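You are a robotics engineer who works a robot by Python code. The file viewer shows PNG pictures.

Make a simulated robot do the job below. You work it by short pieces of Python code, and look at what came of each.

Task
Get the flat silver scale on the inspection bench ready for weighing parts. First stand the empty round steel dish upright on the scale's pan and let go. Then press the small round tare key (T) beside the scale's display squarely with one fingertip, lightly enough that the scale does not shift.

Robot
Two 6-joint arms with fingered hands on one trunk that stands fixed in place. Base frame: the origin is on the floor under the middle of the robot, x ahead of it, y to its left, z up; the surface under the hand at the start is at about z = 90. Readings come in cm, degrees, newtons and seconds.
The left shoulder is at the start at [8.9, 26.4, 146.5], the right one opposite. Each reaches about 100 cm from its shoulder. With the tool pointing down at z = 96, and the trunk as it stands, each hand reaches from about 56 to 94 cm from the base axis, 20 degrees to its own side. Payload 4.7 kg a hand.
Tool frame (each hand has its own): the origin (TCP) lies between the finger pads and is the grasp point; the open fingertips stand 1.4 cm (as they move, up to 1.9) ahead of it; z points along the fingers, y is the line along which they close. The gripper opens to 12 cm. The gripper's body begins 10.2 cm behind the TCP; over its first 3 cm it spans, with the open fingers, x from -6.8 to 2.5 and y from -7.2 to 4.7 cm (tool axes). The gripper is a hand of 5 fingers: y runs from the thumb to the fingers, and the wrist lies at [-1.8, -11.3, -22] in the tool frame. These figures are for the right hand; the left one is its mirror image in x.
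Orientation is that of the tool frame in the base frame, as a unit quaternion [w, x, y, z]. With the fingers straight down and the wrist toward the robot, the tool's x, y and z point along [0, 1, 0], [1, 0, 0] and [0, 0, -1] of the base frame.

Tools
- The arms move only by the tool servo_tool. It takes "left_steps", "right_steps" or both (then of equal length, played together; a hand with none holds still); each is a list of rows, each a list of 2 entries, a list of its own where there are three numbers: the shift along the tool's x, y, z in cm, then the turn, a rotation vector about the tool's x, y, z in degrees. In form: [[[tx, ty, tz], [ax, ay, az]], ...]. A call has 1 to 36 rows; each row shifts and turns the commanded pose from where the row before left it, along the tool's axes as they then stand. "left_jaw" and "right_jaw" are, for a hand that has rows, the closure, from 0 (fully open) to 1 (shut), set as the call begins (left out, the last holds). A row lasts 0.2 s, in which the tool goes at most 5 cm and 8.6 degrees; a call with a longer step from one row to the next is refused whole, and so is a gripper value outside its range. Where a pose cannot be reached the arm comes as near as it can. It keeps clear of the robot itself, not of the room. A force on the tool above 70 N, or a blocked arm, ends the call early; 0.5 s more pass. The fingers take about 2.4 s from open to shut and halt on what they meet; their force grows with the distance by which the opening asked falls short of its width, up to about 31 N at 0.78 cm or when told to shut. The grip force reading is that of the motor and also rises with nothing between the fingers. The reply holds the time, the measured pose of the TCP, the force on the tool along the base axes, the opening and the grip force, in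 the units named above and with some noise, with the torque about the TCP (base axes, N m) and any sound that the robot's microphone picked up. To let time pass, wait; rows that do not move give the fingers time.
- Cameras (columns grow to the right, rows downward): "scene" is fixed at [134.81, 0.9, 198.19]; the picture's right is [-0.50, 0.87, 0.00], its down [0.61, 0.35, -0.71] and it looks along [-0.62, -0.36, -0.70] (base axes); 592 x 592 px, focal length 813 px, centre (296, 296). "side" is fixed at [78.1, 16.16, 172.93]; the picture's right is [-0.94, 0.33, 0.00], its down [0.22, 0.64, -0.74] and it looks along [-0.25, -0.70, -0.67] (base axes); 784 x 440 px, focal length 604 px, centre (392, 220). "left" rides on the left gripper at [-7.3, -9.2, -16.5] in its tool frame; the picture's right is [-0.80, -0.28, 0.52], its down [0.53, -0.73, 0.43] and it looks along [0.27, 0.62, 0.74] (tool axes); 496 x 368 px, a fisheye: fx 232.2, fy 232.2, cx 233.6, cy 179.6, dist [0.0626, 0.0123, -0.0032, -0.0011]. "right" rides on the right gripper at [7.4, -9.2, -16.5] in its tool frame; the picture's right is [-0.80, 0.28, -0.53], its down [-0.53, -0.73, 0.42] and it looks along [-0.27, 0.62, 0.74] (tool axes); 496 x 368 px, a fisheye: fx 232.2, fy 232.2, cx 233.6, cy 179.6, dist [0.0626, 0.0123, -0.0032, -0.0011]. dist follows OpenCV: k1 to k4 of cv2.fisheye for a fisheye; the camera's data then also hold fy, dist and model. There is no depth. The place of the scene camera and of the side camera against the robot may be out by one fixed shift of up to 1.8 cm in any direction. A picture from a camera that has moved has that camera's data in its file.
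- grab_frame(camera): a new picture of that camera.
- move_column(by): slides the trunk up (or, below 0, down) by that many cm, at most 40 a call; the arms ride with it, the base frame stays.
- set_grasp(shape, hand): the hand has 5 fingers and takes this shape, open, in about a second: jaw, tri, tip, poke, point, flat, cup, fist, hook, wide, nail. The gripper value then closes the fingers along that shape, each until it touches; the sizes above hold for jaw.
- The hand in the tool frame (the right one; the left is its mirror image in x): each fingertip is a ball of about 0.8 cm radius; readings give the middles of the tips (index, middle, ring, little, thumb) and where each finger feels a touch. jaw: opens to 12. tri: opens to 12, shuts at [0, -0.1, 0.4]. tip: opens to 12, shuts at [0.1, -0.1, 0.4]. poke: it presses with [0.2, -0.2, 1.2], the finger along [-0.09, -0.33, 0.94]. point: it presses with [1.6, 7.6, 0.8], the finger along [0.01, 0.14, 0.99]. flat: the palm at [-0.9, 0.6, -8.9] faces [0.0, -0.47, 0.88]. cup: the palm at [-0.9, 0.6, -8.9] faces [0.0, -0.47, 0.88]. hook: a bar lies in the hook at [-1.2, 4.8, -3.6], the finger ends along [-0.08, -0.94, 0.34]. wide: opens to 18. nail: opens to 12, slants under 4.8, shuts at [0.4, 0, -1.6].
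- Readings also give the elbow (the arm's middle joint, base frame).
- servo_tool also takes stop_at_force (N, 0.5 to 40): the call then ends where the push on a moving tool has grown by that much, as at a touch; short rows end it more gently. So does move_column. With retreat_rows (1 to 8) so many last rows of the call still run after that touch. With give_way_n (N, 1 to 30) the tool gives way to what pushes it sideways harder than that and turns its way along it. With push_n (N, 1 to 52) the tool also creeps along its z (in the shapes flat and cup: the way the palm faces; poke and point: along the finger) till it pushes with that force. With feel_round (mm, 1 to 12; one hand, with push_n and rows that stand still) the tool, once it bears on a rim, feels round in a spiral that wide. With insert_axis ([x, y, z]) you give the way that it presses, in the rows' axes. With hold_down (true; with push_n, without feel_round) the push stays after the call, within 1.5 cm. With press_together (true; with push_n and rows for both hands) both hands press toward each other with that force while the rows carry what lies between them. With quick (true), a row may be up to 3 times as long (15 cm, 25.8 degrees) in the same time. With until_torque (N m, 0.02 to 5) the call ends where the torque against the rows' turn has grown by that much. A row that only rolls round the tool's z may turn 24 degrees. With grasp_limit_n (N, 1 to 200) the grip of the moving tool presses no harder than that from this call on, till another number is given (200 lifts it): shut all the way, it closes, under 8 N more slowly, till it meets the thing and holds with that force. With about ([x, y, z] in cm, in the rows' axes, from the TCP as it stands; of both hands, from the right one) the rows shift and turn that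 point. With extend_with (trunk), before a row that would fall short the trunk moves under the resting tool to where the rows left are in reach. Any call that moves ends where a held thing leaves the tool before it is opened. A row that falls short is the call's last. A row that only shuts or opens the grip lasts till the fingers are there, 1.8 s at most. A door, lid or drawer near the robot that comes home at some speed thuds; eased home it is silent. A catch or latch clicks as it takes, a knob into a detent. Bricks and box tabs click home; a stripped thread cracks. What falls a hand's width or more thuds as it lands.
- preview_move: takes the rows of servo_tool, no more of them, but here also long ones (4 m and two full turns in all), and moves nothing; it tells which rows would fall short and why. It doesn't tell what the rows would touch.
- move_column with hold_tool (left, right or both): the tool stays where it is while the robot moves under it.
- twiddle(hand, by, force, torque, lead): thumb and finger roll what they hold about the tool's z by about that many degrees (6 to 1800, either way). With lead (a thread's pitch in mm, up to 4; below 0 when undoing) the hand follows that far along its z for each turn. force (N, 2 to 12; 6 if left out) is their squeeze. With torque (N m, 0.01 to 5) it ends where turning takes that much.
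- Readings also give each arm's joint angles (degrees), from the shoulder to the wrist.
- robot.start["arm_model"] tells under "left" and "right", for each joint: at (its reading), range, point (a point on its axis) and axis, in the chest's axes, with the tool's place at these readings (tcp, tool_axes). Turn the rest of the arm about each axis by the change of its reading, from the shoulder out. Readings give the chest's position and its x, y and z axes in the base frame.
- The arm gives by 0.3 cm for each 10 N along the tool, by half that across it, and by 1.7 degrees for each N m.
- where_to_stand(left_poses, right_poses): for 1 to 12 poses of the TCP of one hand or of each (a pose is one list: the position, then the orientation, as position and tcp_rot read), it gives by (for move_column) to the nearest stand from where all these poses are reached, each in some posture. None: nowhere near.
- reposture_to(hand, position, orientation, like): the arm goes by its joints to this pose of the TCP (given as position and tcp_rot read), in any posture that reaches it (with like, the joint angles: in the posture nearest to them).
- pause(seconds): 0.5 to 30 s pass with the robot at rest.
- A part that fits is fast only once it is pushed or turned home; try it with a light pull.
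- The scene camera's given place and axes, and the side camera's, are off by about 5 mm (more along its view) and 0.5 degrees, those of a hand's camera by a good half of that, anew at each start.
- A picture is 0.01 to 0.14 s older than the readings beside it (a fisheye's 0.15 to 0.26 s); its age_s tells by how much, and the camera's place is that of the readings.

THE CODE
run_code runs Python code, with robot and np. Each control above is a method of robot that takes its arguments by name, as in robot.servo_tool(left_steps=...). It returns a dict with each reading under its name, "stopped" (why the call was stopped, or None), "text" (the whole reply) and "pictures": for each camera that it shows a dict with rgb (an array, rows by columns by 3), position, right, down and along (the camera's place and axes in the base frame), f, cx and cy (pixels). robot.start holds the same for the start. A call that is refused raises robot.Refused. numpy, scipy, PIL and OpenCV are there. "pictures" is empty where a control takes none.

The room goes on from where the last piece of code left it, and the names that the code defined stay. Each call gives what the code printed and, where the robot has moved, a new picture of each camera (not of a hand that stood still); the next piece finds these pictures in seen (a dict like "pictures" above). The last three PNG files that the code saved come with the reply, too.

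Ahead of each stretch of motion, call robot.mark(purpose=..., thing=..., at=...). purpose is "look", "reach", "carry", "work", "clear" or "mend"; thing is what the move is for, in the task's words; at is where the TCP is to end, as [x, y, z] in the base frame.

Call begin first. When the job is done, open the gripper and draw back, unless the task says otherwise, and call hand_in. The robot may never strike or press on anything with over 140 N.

Request:
begin()

```text
The code runs in /workdir/runs/start0.
clock: 0.0
left_position: [70.68, -3.73, 128.44]
left_tcp_rot: [-0.001, 0.707, 0.707, 0.0]
left_ft_force: [-0.4, -0.5, -0.6]
left_torque: [0.01, 0.04, 0.0]
left_finger_gap: 11.98
left_grip_force: 0.2
left_shape: jaw
left_fingertips: [[-0.68, 6.87, 0.43], [1.32, 6.87, 0.57], [3.32, 6.87, -0.02], [5.13, 6.67, -2.17], [0.04, -6.97, 0.31]]
left_joint angles: [59.6, -17.4, 0.0, 91.8, -20.2, -112.2, 15.3]
left_elbow: [41.14, 7.49, 125.07]
right_position: [39.48, -54.44, 110.85]
right_tcp_rot: [-0.001, 0.707, 0.708, 0.0]
right_ft_force: [-0.5, 0.3, 0.4]
right_torque: [-0.01, -0.01, -0.02]
right_finger_gap: 11.97
right_grip_force: 0.1
right_shape: jaw
right_fingertips: [[0.71, 6.84, 0.43], [-1.2, 6.86, 0.53], [-3.32, 6.94, 0.04], [-5.14, 6.66, -2.16], [0.0, -6.9, 0.29]]
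right_joint angles: [-41.4, 105.0, 0.0, 129.7, 22.7, -28.2, 80.5]
right_elbow: [6.93, -68.39, 155.17]
trunk travel left (down, up): [-93.1, 0.9]
chest position: [0.53, -0.42, 145.46]
chest axes: [[1.0, 0.0004, -0.0033], [-0.0004, 1.0, 0.0029], [0.0033, -0.0029, 1.0]]
at 0 s; pictures: scene, right, left, side
```

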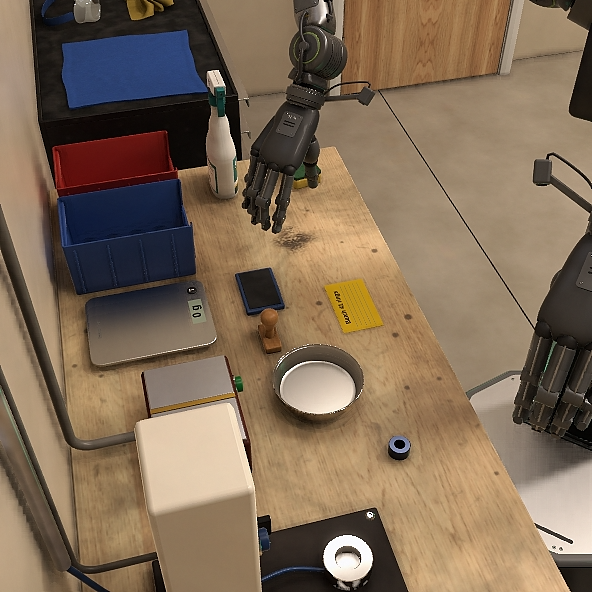

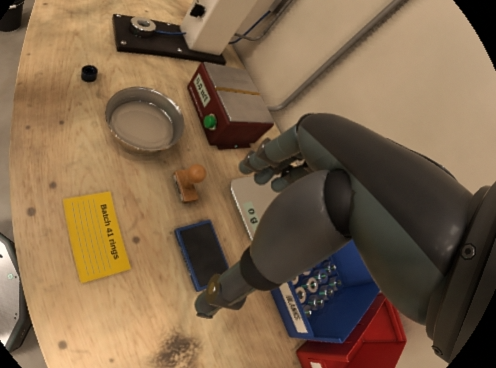

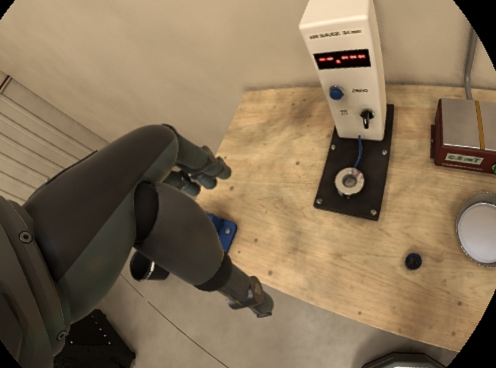

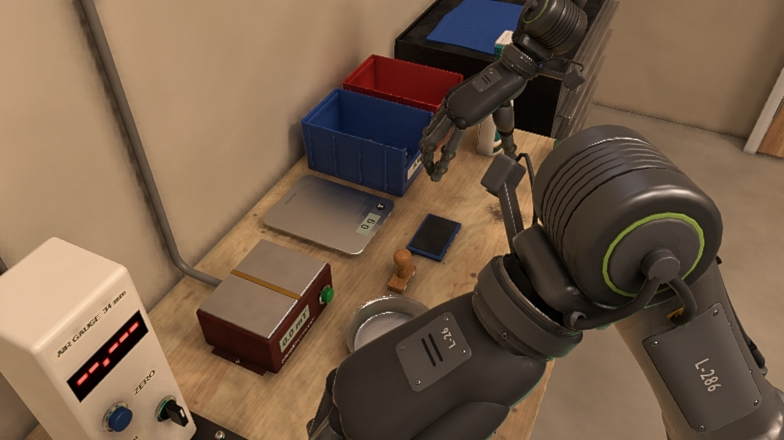

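```python
import numpy as np, cv2
from PIL import Image
S=robot.start
print(S.keys())
for k,v in S['pictures'].items():
    print(k,{a:(b if a!='rgb' else b.shape) for a,b in v.items()})
print(S['arm_model'])
def crop(pic,box,s,name):
    im=Image.fromarray(pic['rgb']).crop(box)
    im=im.resize((im.width*s,im.height*s),Image.BICUBIC); im.save(name)
crop(S['pictures']['scene'],(70,260,250,390),6,'a.png')
crop(S['pictures']['scene'],(240,290,400,440),6,'b.png')
crop(S['pictures']['side'],(250,160,470,360),5,'c.png')
```

```text
dict_keys(['stopped', 'text', 'clock', 'left_position', 'left_tcp_rot', 'left_ft_force', 'left_torque', 'left_finger_gap', 'left_grip_force', 'left_shape', 'left_fingertips', 'left_joint angles', 'left_elbow', 'right_position', 'right_tcp_rot', 'right_ft_force', 'right_torque', 'right_finger_gap', 'right_grip_force', 'right_shape', 'right_fingertips', 'right_joint angles', 'right_elbow', 'trunk travel left (down, up)', 'chest position', 'chest axes', 'pictures', 'arm_model'])
scene {'position': array([134.81,   0.9 , 198.19]), 'right': array([-0.5009,  0.8655,  0.    ]), 'down': array([ 0.6067,  0.3511, -0.7131]), 'along': array([-0.6172, -0.3572, -0.701 ]), 'f': 813.3, 'cx': 296.0, 'cy': 296.0, 'age_s': 0.037, 'rgb': (592, 592, 3)}
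right {'position': array([ 30.48, -47.32, 127.43]), 'right': array([ 0.2808, -0.8047,  0.5232]), 'down': array([-0.7337, -0.5313, -0.4234]), 'along': array([ 0.6188, -0.2649, -0.7396]), 'f': 232.2, 'cx': 233.6, 'cy': 179.6, 'fy': 232.2, 'dist': array([ 0.0626,  0.0123, -0.0032, -0.0011]), 'model': 'fisheye', 'age_s': 0.187, 'rgb': (368, 496, 3)}
left {'position': array([ 61.58, -11.38, 144.94]), 'right': array([-0.278 , -0.8046, -0.5246]), 'down': array([-0.7341,  0.5302, -0.4242]), 'along': array([ 0.6195,  0.2672, -0.7382]), 'f': 232.2, 'cx': 233.6, 'cy': 179.6, 'fy': 232.2, 'dist': array([ 0.0626,  0.0123, -0.0032, -0.0011]), 'model': 'fisheye', 'age_s': 0.247, 'rgb': (368, 496, 3)}
side {'position': array([ 78.1 ,  16.16, 172.93]), 'right': array([-0.9426,  0.3338,  0.    ]), 'down': array([ 0.2249,  0.6351, -0.739 ]), 'along': array([-0.2467, -0.6966, -0.6737]), 'f': 604.4, 'cx': 392.0, 'cy': 220.0, 'age_s': 0.03, 'rgb': (440, 784, 3)}
{'left': {'at': [59.63, -17.41, 0.0, 91.75, -20.17, -112.23, 15.28], 'range': [[-66.0, 170.0], [-23.0, 147.0], [0.0, 0.0], [2.0, 144.0], [-164.0, 164.0], [-115.0, 115.0], [-172.0, 172.0]], 'point': [[6.51, 19.55, 0.0], [8.44, 26.79, 1.04], [17.56, 21.39, -6.16], [40.47, 7.99, -20.27], [47.84, 4.1, -13.2], [58.5, -1.21, 5.5], [61.84, -1.23, 1.12]], 'axis': [[0.001, -0.9562, -0.2927], [0.5028, -0.2526, 0.8267], [0.0, 0.0, 0.0], [-0.49, -0.8712, 0.0318], [-0.4808, 0.2396, -0.8435], [-0.2092, -0.9655, -0.155], [-0.6063, 0.0037, 0.7952]], 'slides': [False, False, False, False, False, False, False], 'tcp': [69.97, -3.1, -16.46], 'tool_axes': [[-0.0004, 1.0, -0.005], [1.0, 0.0004, 0.0057], [0.0057, -0.005, -1.0]]}, 'right': {'at': [-41.36, 104.96, 0.0, 129.68, 22.69, -28.15, 80.48], 'range': [[-66.0, 170.0], [-23.0, 147.0], [0.0, 0.0], [2.0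, 144.0], [-164.0, 164.0], [-115.0, 115.0], [-172.0, 172.0]], 'point': [[6.51, -18.7, 0.11], [5.04, -26.09, 0.66], [4.7, -38.42, 4.12], [6.34, -67.82, 10.16], [14.05, -65.8, 2.69], [27.27, -55.54, -11.86], [30.6, -55.56, -16.23]], 'axis': [[-0.001, -0.9545, 0.2983], [-0.7526, 0.1971, 0.6282], [0.0, 0.0, 0.0], [0.6579, 0.1866, 0.7296], [0.5963, 0.4628, -0.656], [0.7844, -0.1621, 0.5986], [0.6062, -0.0032, -0.7953]], 'slides': [False, False, False, False, False, False, False], 'tcp': [38.73, -53.85, -33.83], 'tool_axes': [[-0.0007, 1.0, -0.0045], [1.0, 0.0007, 0.0056], [0.0056, -0.0045, -1.0]]}}
at 0 s; pictures: a.png, b.png, c.png
```

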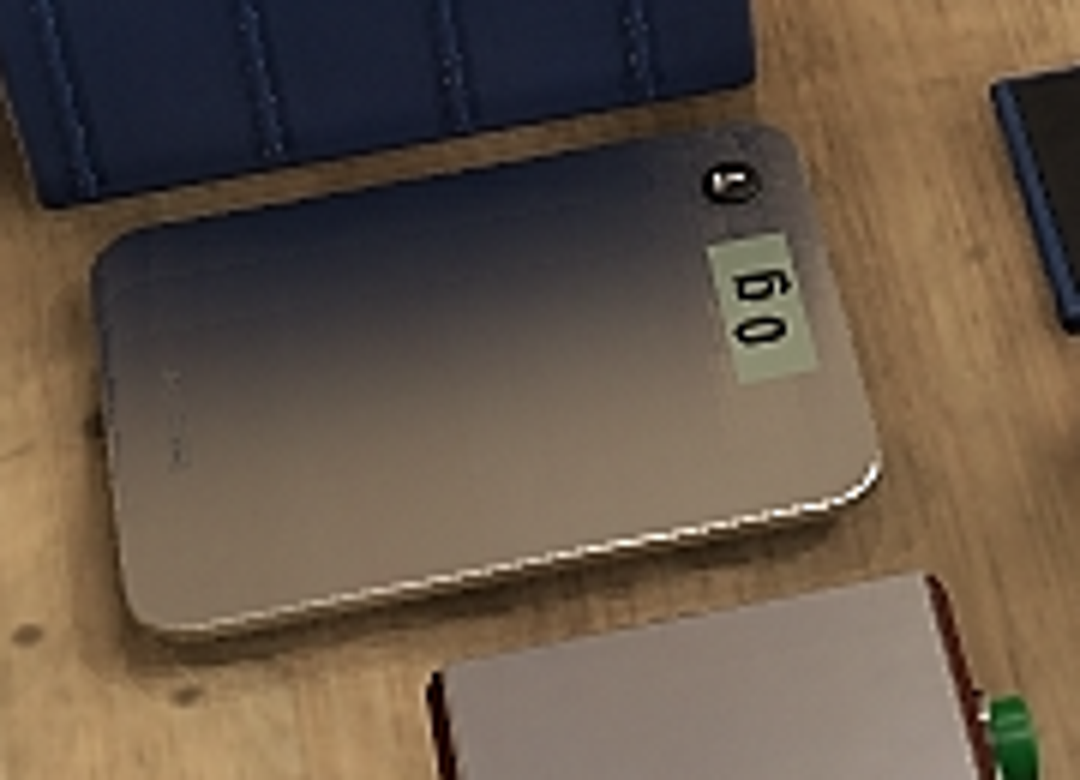

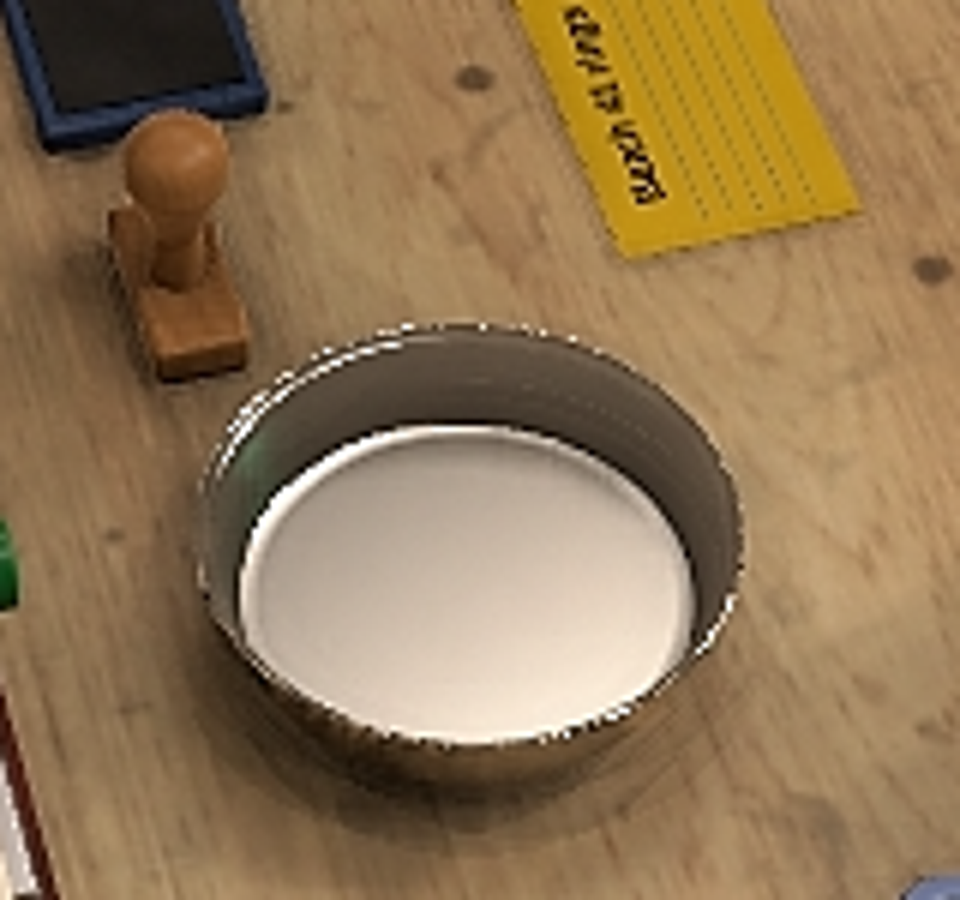

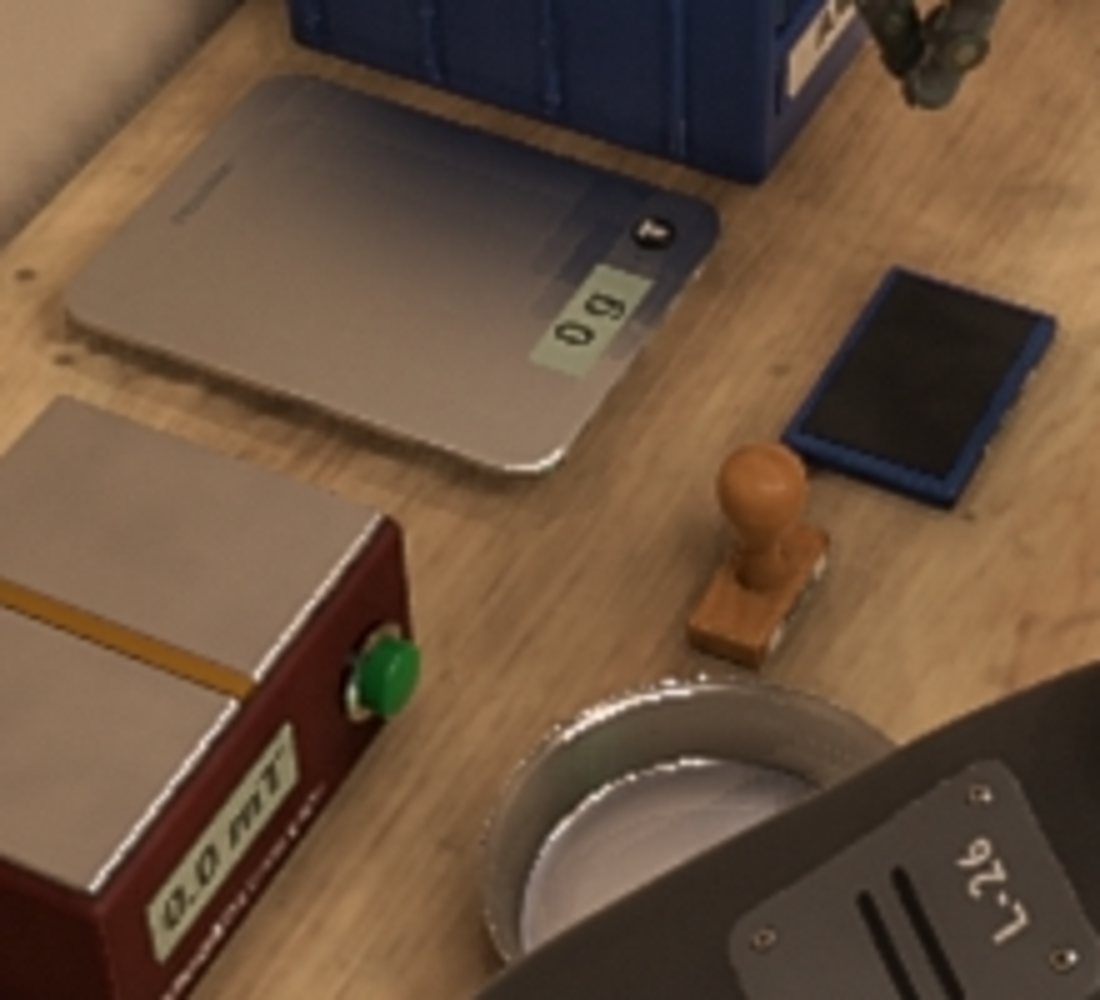

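```python
P=S['pictures']
crop(P['right'],(50,50,290,300),5,'a.png')
crop(P['left'],(380,80,496,290),5,'b.png')
crop(P['scene'],(200,230,430,470),5,'c.png')
```

```text
at 0 s; pictures: a.png, b.png, c.png
```

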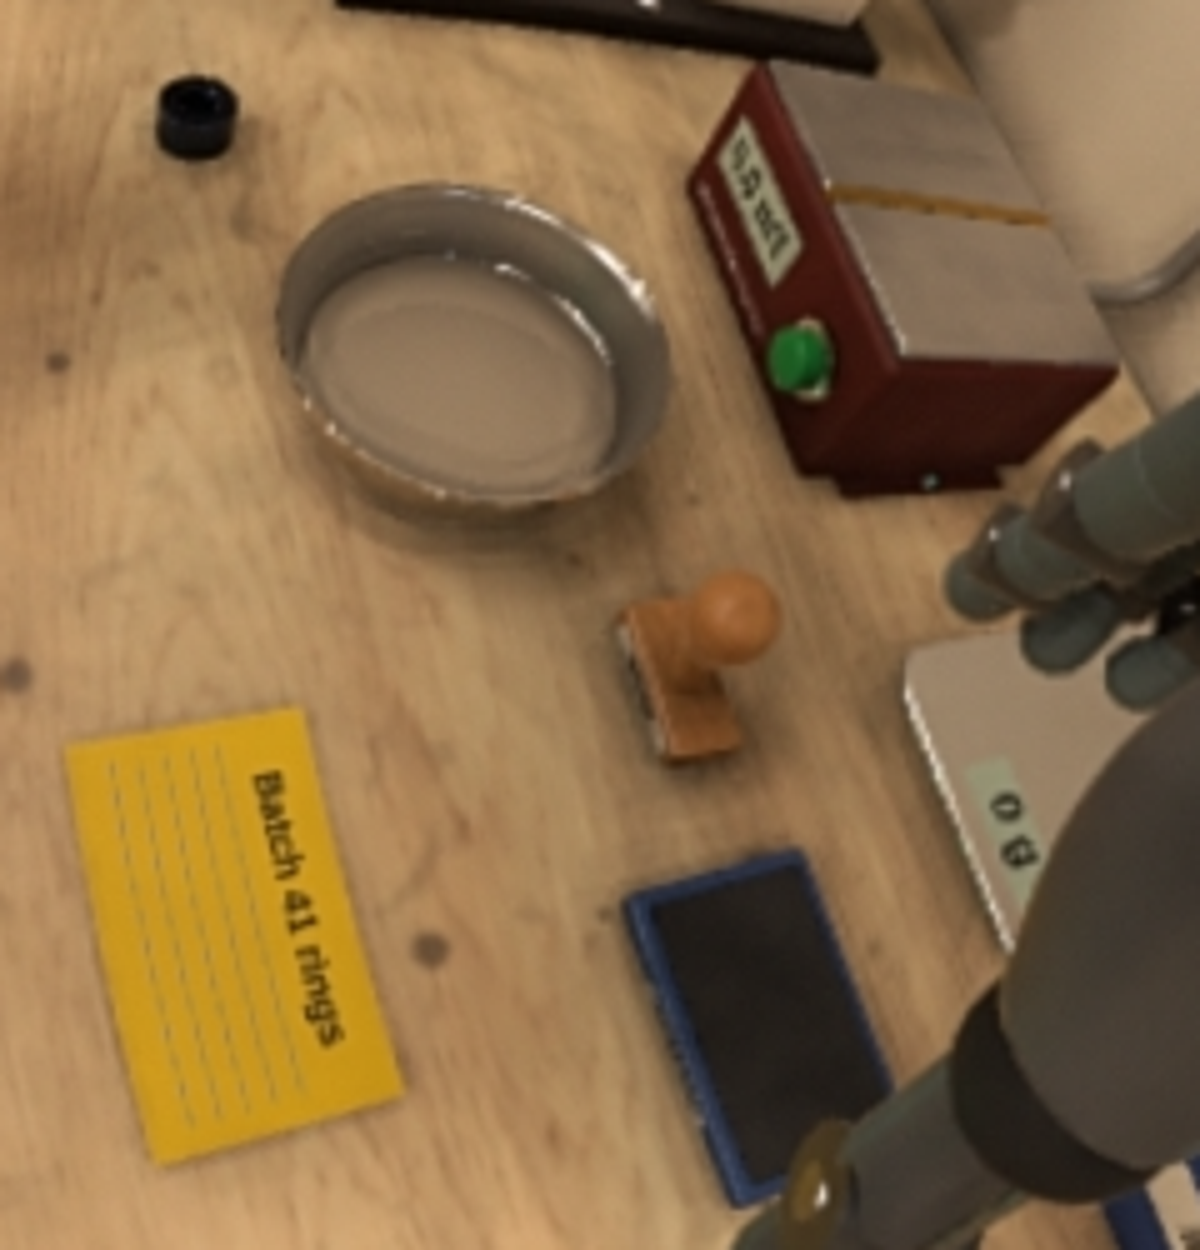

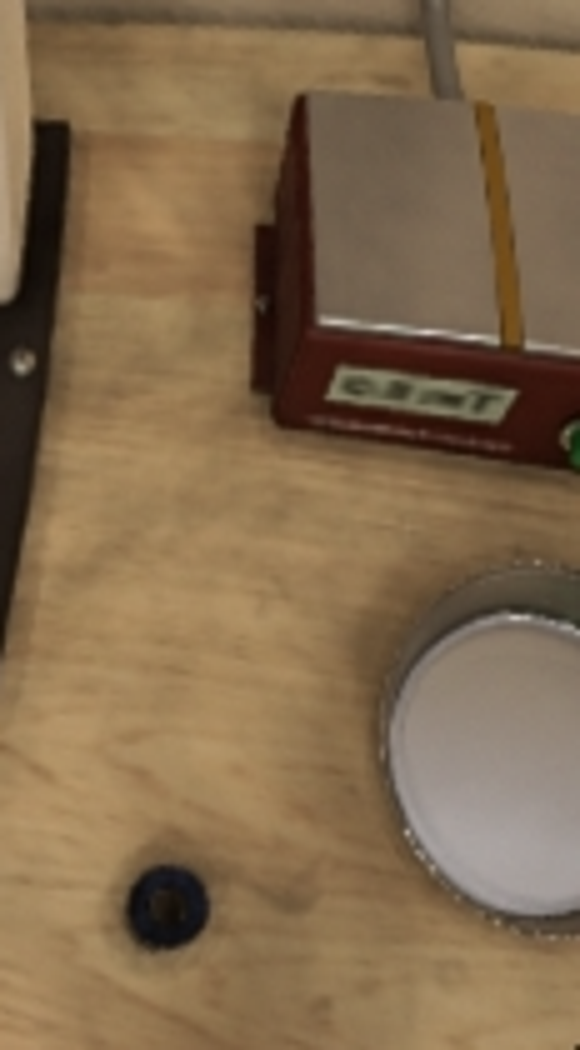

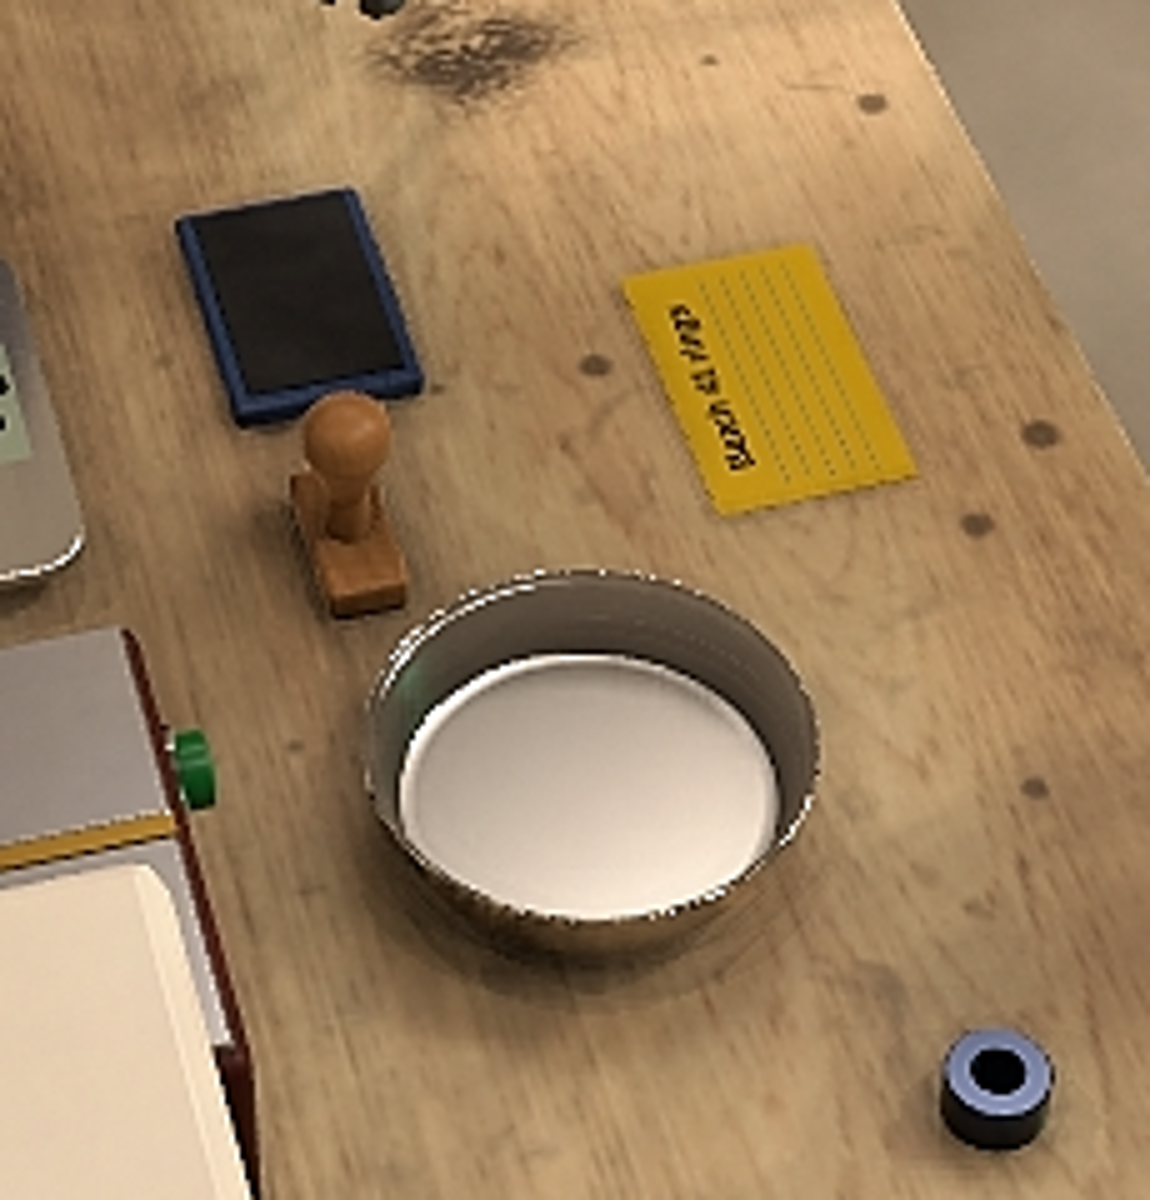

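```python
from scipy.spatial.transform import Rotation as Rot
from scipy.optimize import least_squares
np.set_printoptions(precision=2,suppress=True,linewidth=150)
def axes(c): return np.array([c['right'],c['down'],c['along']],float)
def ray(c,uv):
    x=(uv[0]-c['cx'])/c['f']; y=(uv[1]-c['cy'])/c.get('fy',c['f'])
    if c.get('model')=='fisheye':
        rd=np.hypot(x,y); k=c['dist']; th=rd
        for _ in range(30):
            th=rd/(1+k[0]*th**2+k[1]*th**4+k[2]*th**6+k[3]*th**8)
        d=np.array([x/rd*np.sin(th),y/rd*np.sin(th),np.cos(th)]) if rd>1e-9 else np.array([0,0,1.])
    else: d=np.array([x,y,1.])
    d=d@axes(c); return np.array(c['position'],float),d/np.linalg.norm(d)
def proj(c,p):
    q=(np.atleast_2d(p)-c['position'])@axes(c).T
    if c.get('model')=='fisheye':
        r=np.hypot(q[:,0],q[:,1]); th=np.arctan2(r,q[:,2]); k=c['dist']
        rd=th*(1+k[0]*th**2+k[1]*th**4+k[2]*th**6+k[3]*th**8)
        uv=np.c_[q[:,0]/r*rd,q[:,1]/r*rd]
    else: uv=q[:,:2]/q[:,2:]
    return np.squeeze(uv*c['f']+[c['cx'],c['cy']])
def onz(c,uv,z):
    o,d=ray(c,uv); return o+d*(z-o[2])/d[2]
def tri(obs):
    A=np.zeros((3,3)); b=np.zeros(3); R=[ray(c,uv) for c,uv in obs]
    for o,d in R:
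        M=np.eye(3)-np.outer(d,d); A+=M; b+=M@o
    p=np.linalg.solve(A,b)
    return p,np.array([np.linalg.norm(np.cross(p-o,d)) for o,d in R])
sc1=lambda X,Y:(70+X/6,260+Y/6)
sc2=lambda X,Y:(240+X/6,290+Y/6)
sc3=lambda X,Y:(200+X/5,230+Y/5)
sd1=lambda X,Y:(250+X/5,160+Y/5)
r1=lambda X,Y:(50+X/5,50+Y/5)
l1=lambda X,Y:(380+X/5,80+Y/5)
pts={
'cardA':dict(scene=sc3(722,517),right=r1(303,707)),
'cardB':dict(scene=sc3(918,476),right=r1(66,746)),
'cardC':dict(scene=sc3(808,243),right=r1(159,1166)),
'cardD':dict(scene=sc3(621,279),right=r1(406,1095)),
'knot1':dict(scene=sc3(595,365),right=r1(430,949)),
'knot2':dict(scene=sc3(976,525),right=r1(14,675)),
'knot3':dict(scene=sc3(1035,788),right=r1(58,361)),
'knot4':dict(scene=sc3(435,388),right=r1(604,914),side=sd1(966,516)),
'knot5':dict(scene=sc3(165,360),right=r1(875,947),side=sd1(779,370)),
'ball':dict(scene=sc3(347,434),right=r1(735,617),side=sd1(762,488)),
'ring':dict(scene=sc3(998,1071),right=r1(197,98),left=l1(169,909)),
'key':dict(scene=sc1(732,184),side=sd1(653,232)),
'dispA':dict(scene=sc1(705,248),side=sd1(598,263)),
'dispB':dict(scene=sc1(783,232),side=sd1(655,281)),
'dispC':dict(scene=sc1(818,369),side=sd1(584,378),right=r1(965,764)),
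'dispD':dict(scene=sc1(739,384),side=sd1(528,358),right=r1(1003,755)),
'zero':dict(scene=sc1(762,331),side=sd1(574,334),right=r1(1006,806)),
'demagA':dict(scene=sc3(122,629),side=sd1(383,515),right=r1(903,355)),
'demagB':dict(scene=sc1(441,668),side=sd1(62,396),right=r1(1112,364)),
'demagC':dict(side=sd1(92,889),right=r1(769,62),left=l1(318,322)),
'stripe':dict(scene=sc3(174,824),side=sd1(246,692),right=r1(831,191),left=l1(513,346)),
'padA':dict(scene=sc3(234,412),side=sd1(783,435),right=r1(803,850)),
'padB':dict(scene=sc3(421,377),side=sd1(950,492),right=r1(627,897)),
}
for n,o in pts.items():
    p,e=tri([(P[k],uv) for k,uv in o.items()]); print(n,p,list(o),e)
```

```text
cardA [ 44.63 -41.46  91.22] ['scene', 'right'] [0.17 0.17]
cardB [ 39.35 -36.19  91.29] ['scene', 'right'] [0.13 0.13]
cardC [ 30.53 -45.07  91.5 ] ['scene', 'right'] [0.1 0.1]
cardD [ 35.72 -50.32  91.39] ['scene', 'right'] [0.05 0.05]
knot1 [ 40.06 -48.99  91.19] ['scene', 'right'] [0. 0.]
knot2 [ 40.31 -33.41  91.07] ['scene', 'right'] [0.13 0.13]
knot3 [ 50.24 -26.64  90.97] ['scene', 'right'] [0.2 0.2]
knot4 [ 43.76 -53.48  91.41] ['scene', 'right', 'side'] [0.4  0.15 0.46]
knot5 [ 47.59 -62.93  91.49] ['scene', 'right', 'side'] [0.4  0.17 0.49]
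ball [ 52.37 -51.95  97.42] ['scene', 'right', 'side'] [0.34 0.11 0.38]
ring [ 62.64 -22.08  92.66] ['scene', 'right', 'left'] [0.32 0.42 0.59]
key [ 49.87 -70.84  92.65] ['scene', 'side'] [0.48 0.48]
dispA [ 52.44 -70.06  92.43] ['scene', 'side'] [0.46 0.46]
dispB [ 50.58 -68.44  92.3 ] ['scene', 'side'] [0.44 0.44]
dispC [ 55.45 -63.3   93.21] ['scene', 'side', 'right'] [0.46 0.56 0.21]
dispD [ 57.06 -65.01  93.08] ['scene', 'side', 'right'] [0.44 0.59 0.34]
zero [ 54.97 -65.71  93.11] ['scene', 'side', 'right'] [0.41 0.55 0.28]
demagA [ 65.4  -52.57  99.78] ['scene', 'side', 'right'] [0.34 0.43 0.14]
demagB [ 74.43 -61.67  99.63] ['scene', 'side', 'right'] [0.32 0.6  0.53]
demagC [ 77.36 -40.49  99.49] ['side', 'right', 'left'] [0.75 0.33 1.03]
stripe [ 71.47 -46.38  99.6 ] ['scene', 'side', 'right', 'left'] [0.23 0.71 0.22 1.08]
padA [ 49.11 -58.77  92.29] ['scene', 'side', 'right'] [0.5  0.59 0.21]
padB [ 44.31 -53.78  92.43] ['scene', 'side', 'right'] [0.46 0.52 0.16]
at 0 s; pictures: none, as the robot has not moved
```

```python
def RQ(q): return Rot.from_quat([q[1],q[2],q[3],q[0]])
def tips(r,h='right'):
    return np.array(r[h+'_position'])+RQ(r[h+'_tcp_rot']).apply(np.array(r[h+'_fingertips']))
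def overlay(pic,box,s,name,P3=(),lines=(),cam=None,rad=4):
    cam=cam or pic
    im=Image.fromarray(pic['rgb']).crop(box); im=np.array(im.resize((im.width*s,im.height*s),Image.BICUBIC))
    f=lambda p:((np.atleast_2d(proj(cam,p))-box[:2])*s)
    for p in P3:
        u=f(p)[0]; cv2.circle(im,(int(u[0]),int(u[1])),rad,(255,0,0),1,cv2.LINE_AA)
    for L in lines:
        cv2.polylines(im,[f(L).astype(np.int32)],False,(0,255,0),1,cv2.LINE_AA)
    Image.fromarray(im).save(name)
print(tips(S),tips(S,'left'))
overlay(P['scene'],(230,130,340,250),8,'a.png',tips(S))
overlay(P['side'],(405,100,535,200),8,'b.png',tips(S))
overlay(P['scene'],(500,340,592,450),8,'c.png',tips(S,'left'))
```

```text
[[ 46.32 -53.72 110.41]
 [ 46.34 -55.63 110.31]
 [ 46.42 -57.75 110.8 ]
 [ 46.15 -59.57 112.99]
 [ 32.58 -54.45 110.57]] [[ 77.55  -4.41 128.  ]
 [ 77.55  -2.41 127.86]
 [ 77.55  -0.41 128.45]
 [ 77.35   1.4  130.61]
 [ 63.71  -3.69 128.14]]
at 0 s; pictures: a.png, b.png, c.png
```

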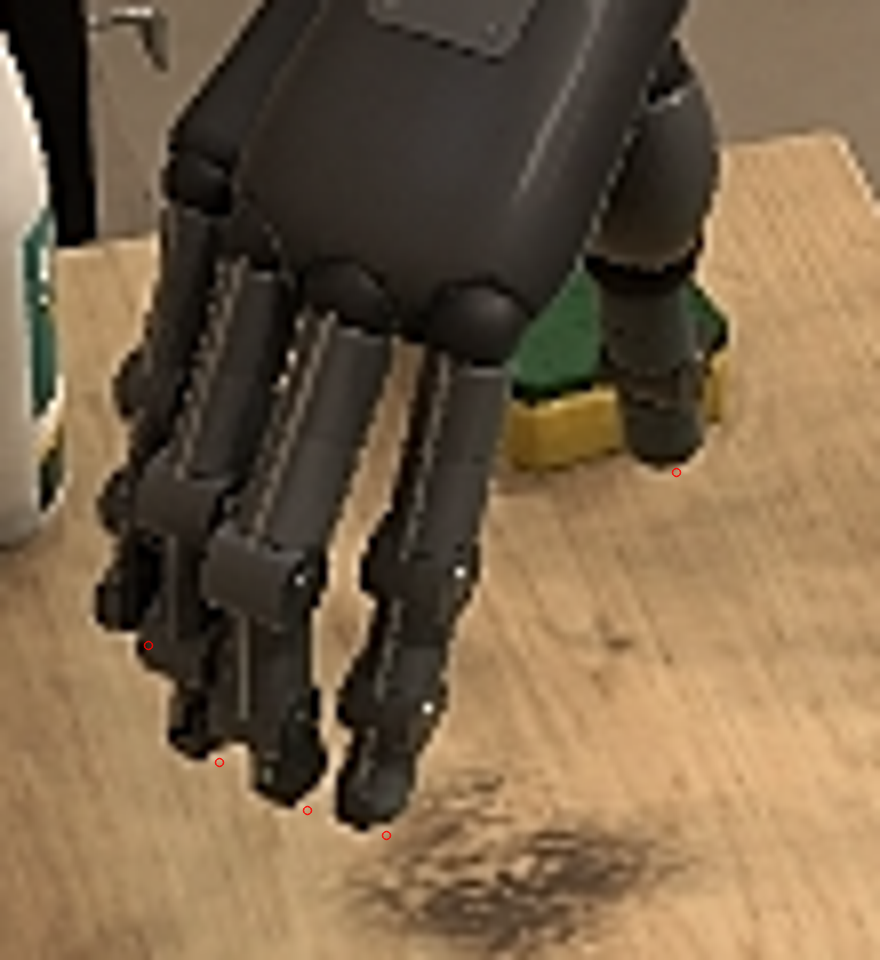

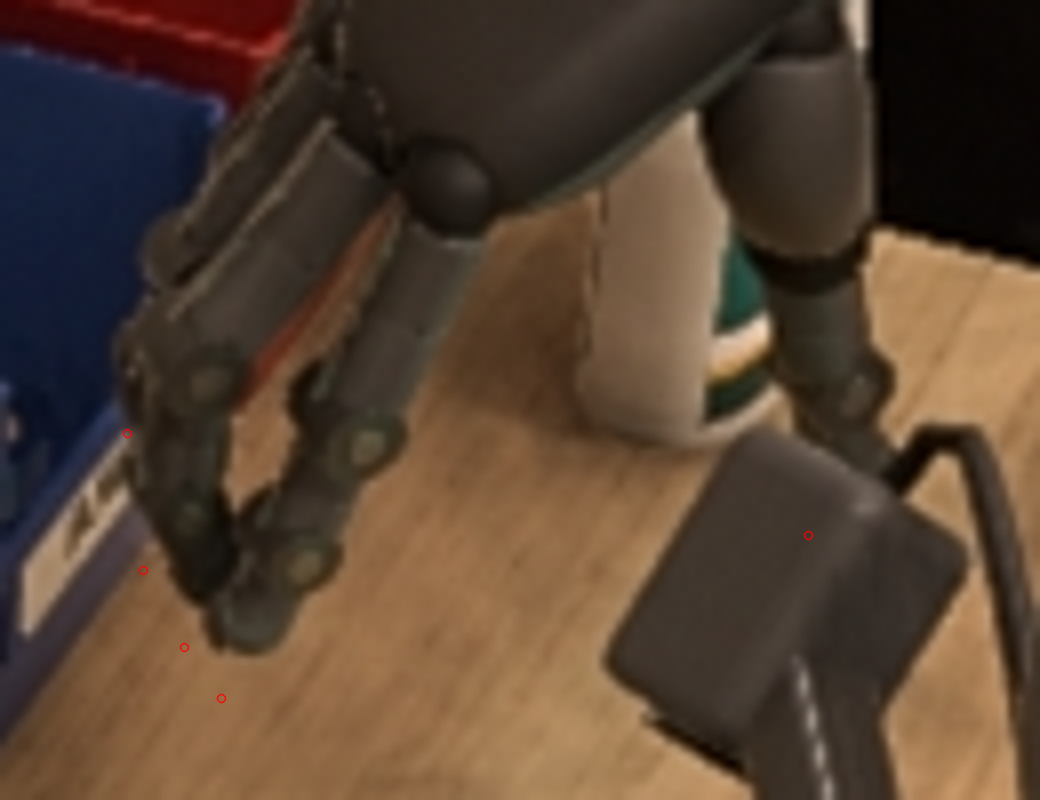

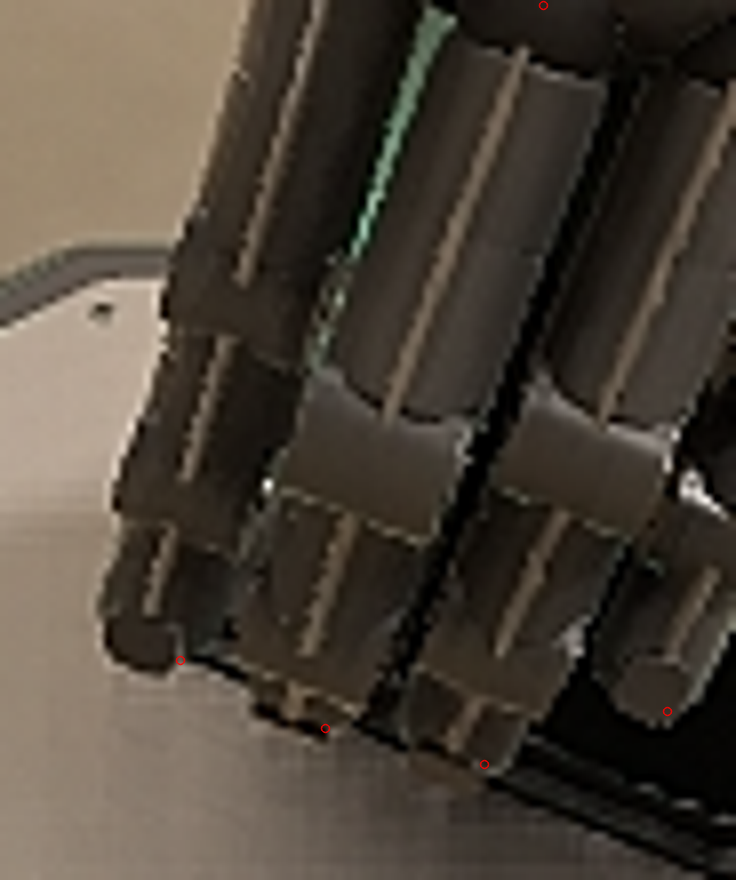

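```python
TR=tips(S); TL=tips(S,'left')
known=[('scene',(230+X/8,130+Y/8),TR[i]) for i,(X,Y) in enumerate([(373,790),(290,767),(200,722),(127,600),(661,428)])]
known+=[('side',(405+X/8,100+Y/8),TR[i]) for i,(X,Y) in enumerate([(253,612),(215,565)])]
known+=[('scene',(500+X/8,340+Y/8),TL[i]) for i,(X,Y) in [(0,(155,620)),(3,(650,675))]]
names=['scene','side','right','left']
def adj(c,dp,dr):
    c=dict(c); R=Rot.from_rotvec(np.radians(dr))
    c['position']=np.array(c['position'])+dp
    for a in('right','down','along'): c[a]=R.apply(c[a])
    return c
pn=list(pts); X0=np.array([tri([(P[k],uv) for k,uv in pts[n].items()])[0] for n in pn])
flat=[i for i,n in enumerate(pn) if n.startswith(('knot','card'))]
def unpack(x):
    sh=x[:3]; C={}
    for i,k in enumerate(names):
        v=x[3+6*i:9+6*i]; C[k]=adj(P[k],v[:3]+(sh if i<2 else 0),v[3:])
    return C,x[27],x[28:].reshape(-1,3)
def res(x):
    C,zt,X=unpack(x); r=[x[:3]/1.0]
    for i in range(4):
        v=x[3+6*i:9+6*i]; r+= [v[:3]/(0.5 if i<2 else .25),v[3:]/(0.4 if i<2 else .25)]
    for n,p in zip(pn,X):
        for k,uv in pts[n].items(): r.append((proj(C[k],p)-uv)/0.6)
    for k,uv,p in known: r.append((proj(C[k],p)-uv)/1.2)
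    r.append((X[flat,2]-zt)/0.05); r.append([(zt-90)/0.7])
    return np.concatenate(r)
sol=least_squares(res,np.r_[np.zeros(27),90.5,X0.ravel()],loss='soft_l1')
C,zt,X=unpack(sol.x); print(sol.cost,sol.x[:3],sol.x[3:27].reshape(4,6),zt)
for n,p in zip(pn,X): print(n,p)
print([np.round(proj(C[k],p)-uv,1) for k,uv,p in known])
```

```text
14.825103906249964 [-0.36  0.19 -0.97] [[-0.16  0.24  0.16  0.05 -0.17  0.11]
 [ 0.06 -0.18 -0.42  0.29 -0.23  0.49]
 [-0.1   0.41 -0.24  0.09  0.08  0.23]
 [ 0.05 -0.08  0.21 -0.18 -0.08  0.01]] 90.28727178401572
cardA [ 44.72 -40.93  90.3 ]
cardB [ 39.37 -35.62  90.3 ]
cardC [ 30.4  -44.64  90.29]
cardD [ 35.7  -49.94  90.29]
knot1 [ 40.12 -48.53  90.28]
knot2 [ 40.34 -32.84  90.28]
knot3 [ 50.32 -26.02  90.29]
knot4 [ 44.14 -53.02  90.27]
knot5 [ 48.   -62.54  90.28]
ball [ 52.83 -51.4   96.41]
ring [ 62.69 -21.81  92.31]
key [ 50.87 -69.53  92.27]
dispA [ 53.39 -68.76  92.03]
dispB [ 51.56 -67.16  91.93]
dispC [ 55.92 -62.8   92.11]
dispD [ 57.53 -64.52  92.01]
zero [ 55.43 -65.24  92.01]
demagA [ 65.86 -51.88  98.96]
demagB [ 74.89 -61.01  98.87]
demagC [ 77.69 -40.08  99.  ]
stripe [ 71.79 -45.9   99.14]
padA [ 49.54 -58.34  91.11]
padB [ 44.68 -53.35  91.18]
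[array([-0.6,  0.3]), array([-0.1, -0. ]), array([ 0. , -0.4]), array([0.3, 0.1]), array([0.1, 0.1]), array([-0.4,  1. ]), array([-0.2,  0.4]), array([ 0.7, -0.2]), array([-0. , -0.7])]
at 0 s; pictures: none, as the robot has not moved
```

```python
rim={'scene':[sc2(*p) for p in [(197,520),(213,455),(260,392),(330,347),(410,326),(480,324),(560,337),(640,375),(710,440),(743,520),(735,600),(700,657),(630,708),(550,737),(470,745),(390,735),(320,708),(250,660),(207,595)]],
'right':[r1(*p) for p in [(276,320),(293,260),(345,208),(420,183),(500,192),(580,230),(640,285),(670,360),(655,430),(605,482),(530,504),(440,497),(370,467),(320,420),(287,370)]],
'side':[sd1(*p) for p in [(483,870),(500,797),(550,730),(620,690),(700,675),(790,687),(860,717),(490,930)]],
'left':[l1(*p) for p in [(380,740),(392,668),(440,595),(520,562),(575,568),(395,815),(440,885),(500,925),(560,936)]]}
bot={'scene':[sc2(*p) for p in [(240,590),(262,520),(320,460),(400,428),(470,423),(550,434),(630,475),(680,540),(695,600)]],
'right':[r1(*p) for p in [(305,350),(340,285),(400,256),(470,256),(550,288),(603,345),(617,410)]],
'side':[sd1(*p) for p in [(521,910),(545,835),(600,785),(690,758),(770,767),(815,785)]],
'left':[l1(*p) for p in [(392,740),(410,670),(460,625),(520,611),(570,620)]]}
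def fitc(obs,x0):
    def f(x):
        return np.array([np.linalg.norm(onz(C[k],uv,x[2])[:2]-x[:2])-x[3] for k in obs for uv in obs[k]])
    s=least_squares(f,x0); return s.x,np.std(s.fun)
print(fitc(rim,[60,-38,95,7])); print(fitc(bot,[60,-38,91,6]))
def top(pic,cam,z,xr,yr,s=20):
    xs=np.arange(xr[1],xr[0],-1/s); ys=np.arange(yr[1],yr[0],-1/s)
    XX,YY=np.meshgrid(xs,ys,indexing='ij')
    uv=proj(cam,np.c_[XX.ravel(),YY.ravel(),np.full(XX.size,z)]).reshape(*XX.shape,2).astype(np.float32)-.5
    im=cv2.remap(pic['rgb'],uv[...,0],uv[...,1],cv2.INTER_CUBIC)
    for x in range(int(np.ceil(xr[0]/5)*5),int(xr[1]),5):
        v=int((xr[1]-x)*s); cv2.line(im,(0,v),(im.shape[1],v),(0,255,255),1); cv2.putText(im,str(x),(2,v-2),0,.5,(255,255,255))
    for y in range(int(np.ceil(yr[0]/5)*5),int(yr[1]),5):
        u=int((yr[1]-y)*s); cv2.line(im,(u,0),(u,im.shape[0]),(0,255,255),1); cv2.putText(im,str(y),(u+2,12),0,.5,(255,255,255))
    return im
Image.fromarray(top(P['scene'],C['scene'],92,(30,85),(-95,-25),16)).save('a.png')
Image.fromarray(top(P['side'],C['side'],92,(30,85),(-95,-25),16)).save('b.png')
crop(P['side'],(280,20,540,220),4,'c.png')
```

```text
(array([ 58.94, -38.4 ,  94.38,   7.46]), np.float64(0.08290240810687814))
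(array([ 59.07, -38.41,  91.64,   6.26]), np.float64(0.09558199692168462))
at 0 s; pictures: a.png, b.png, c.png
```

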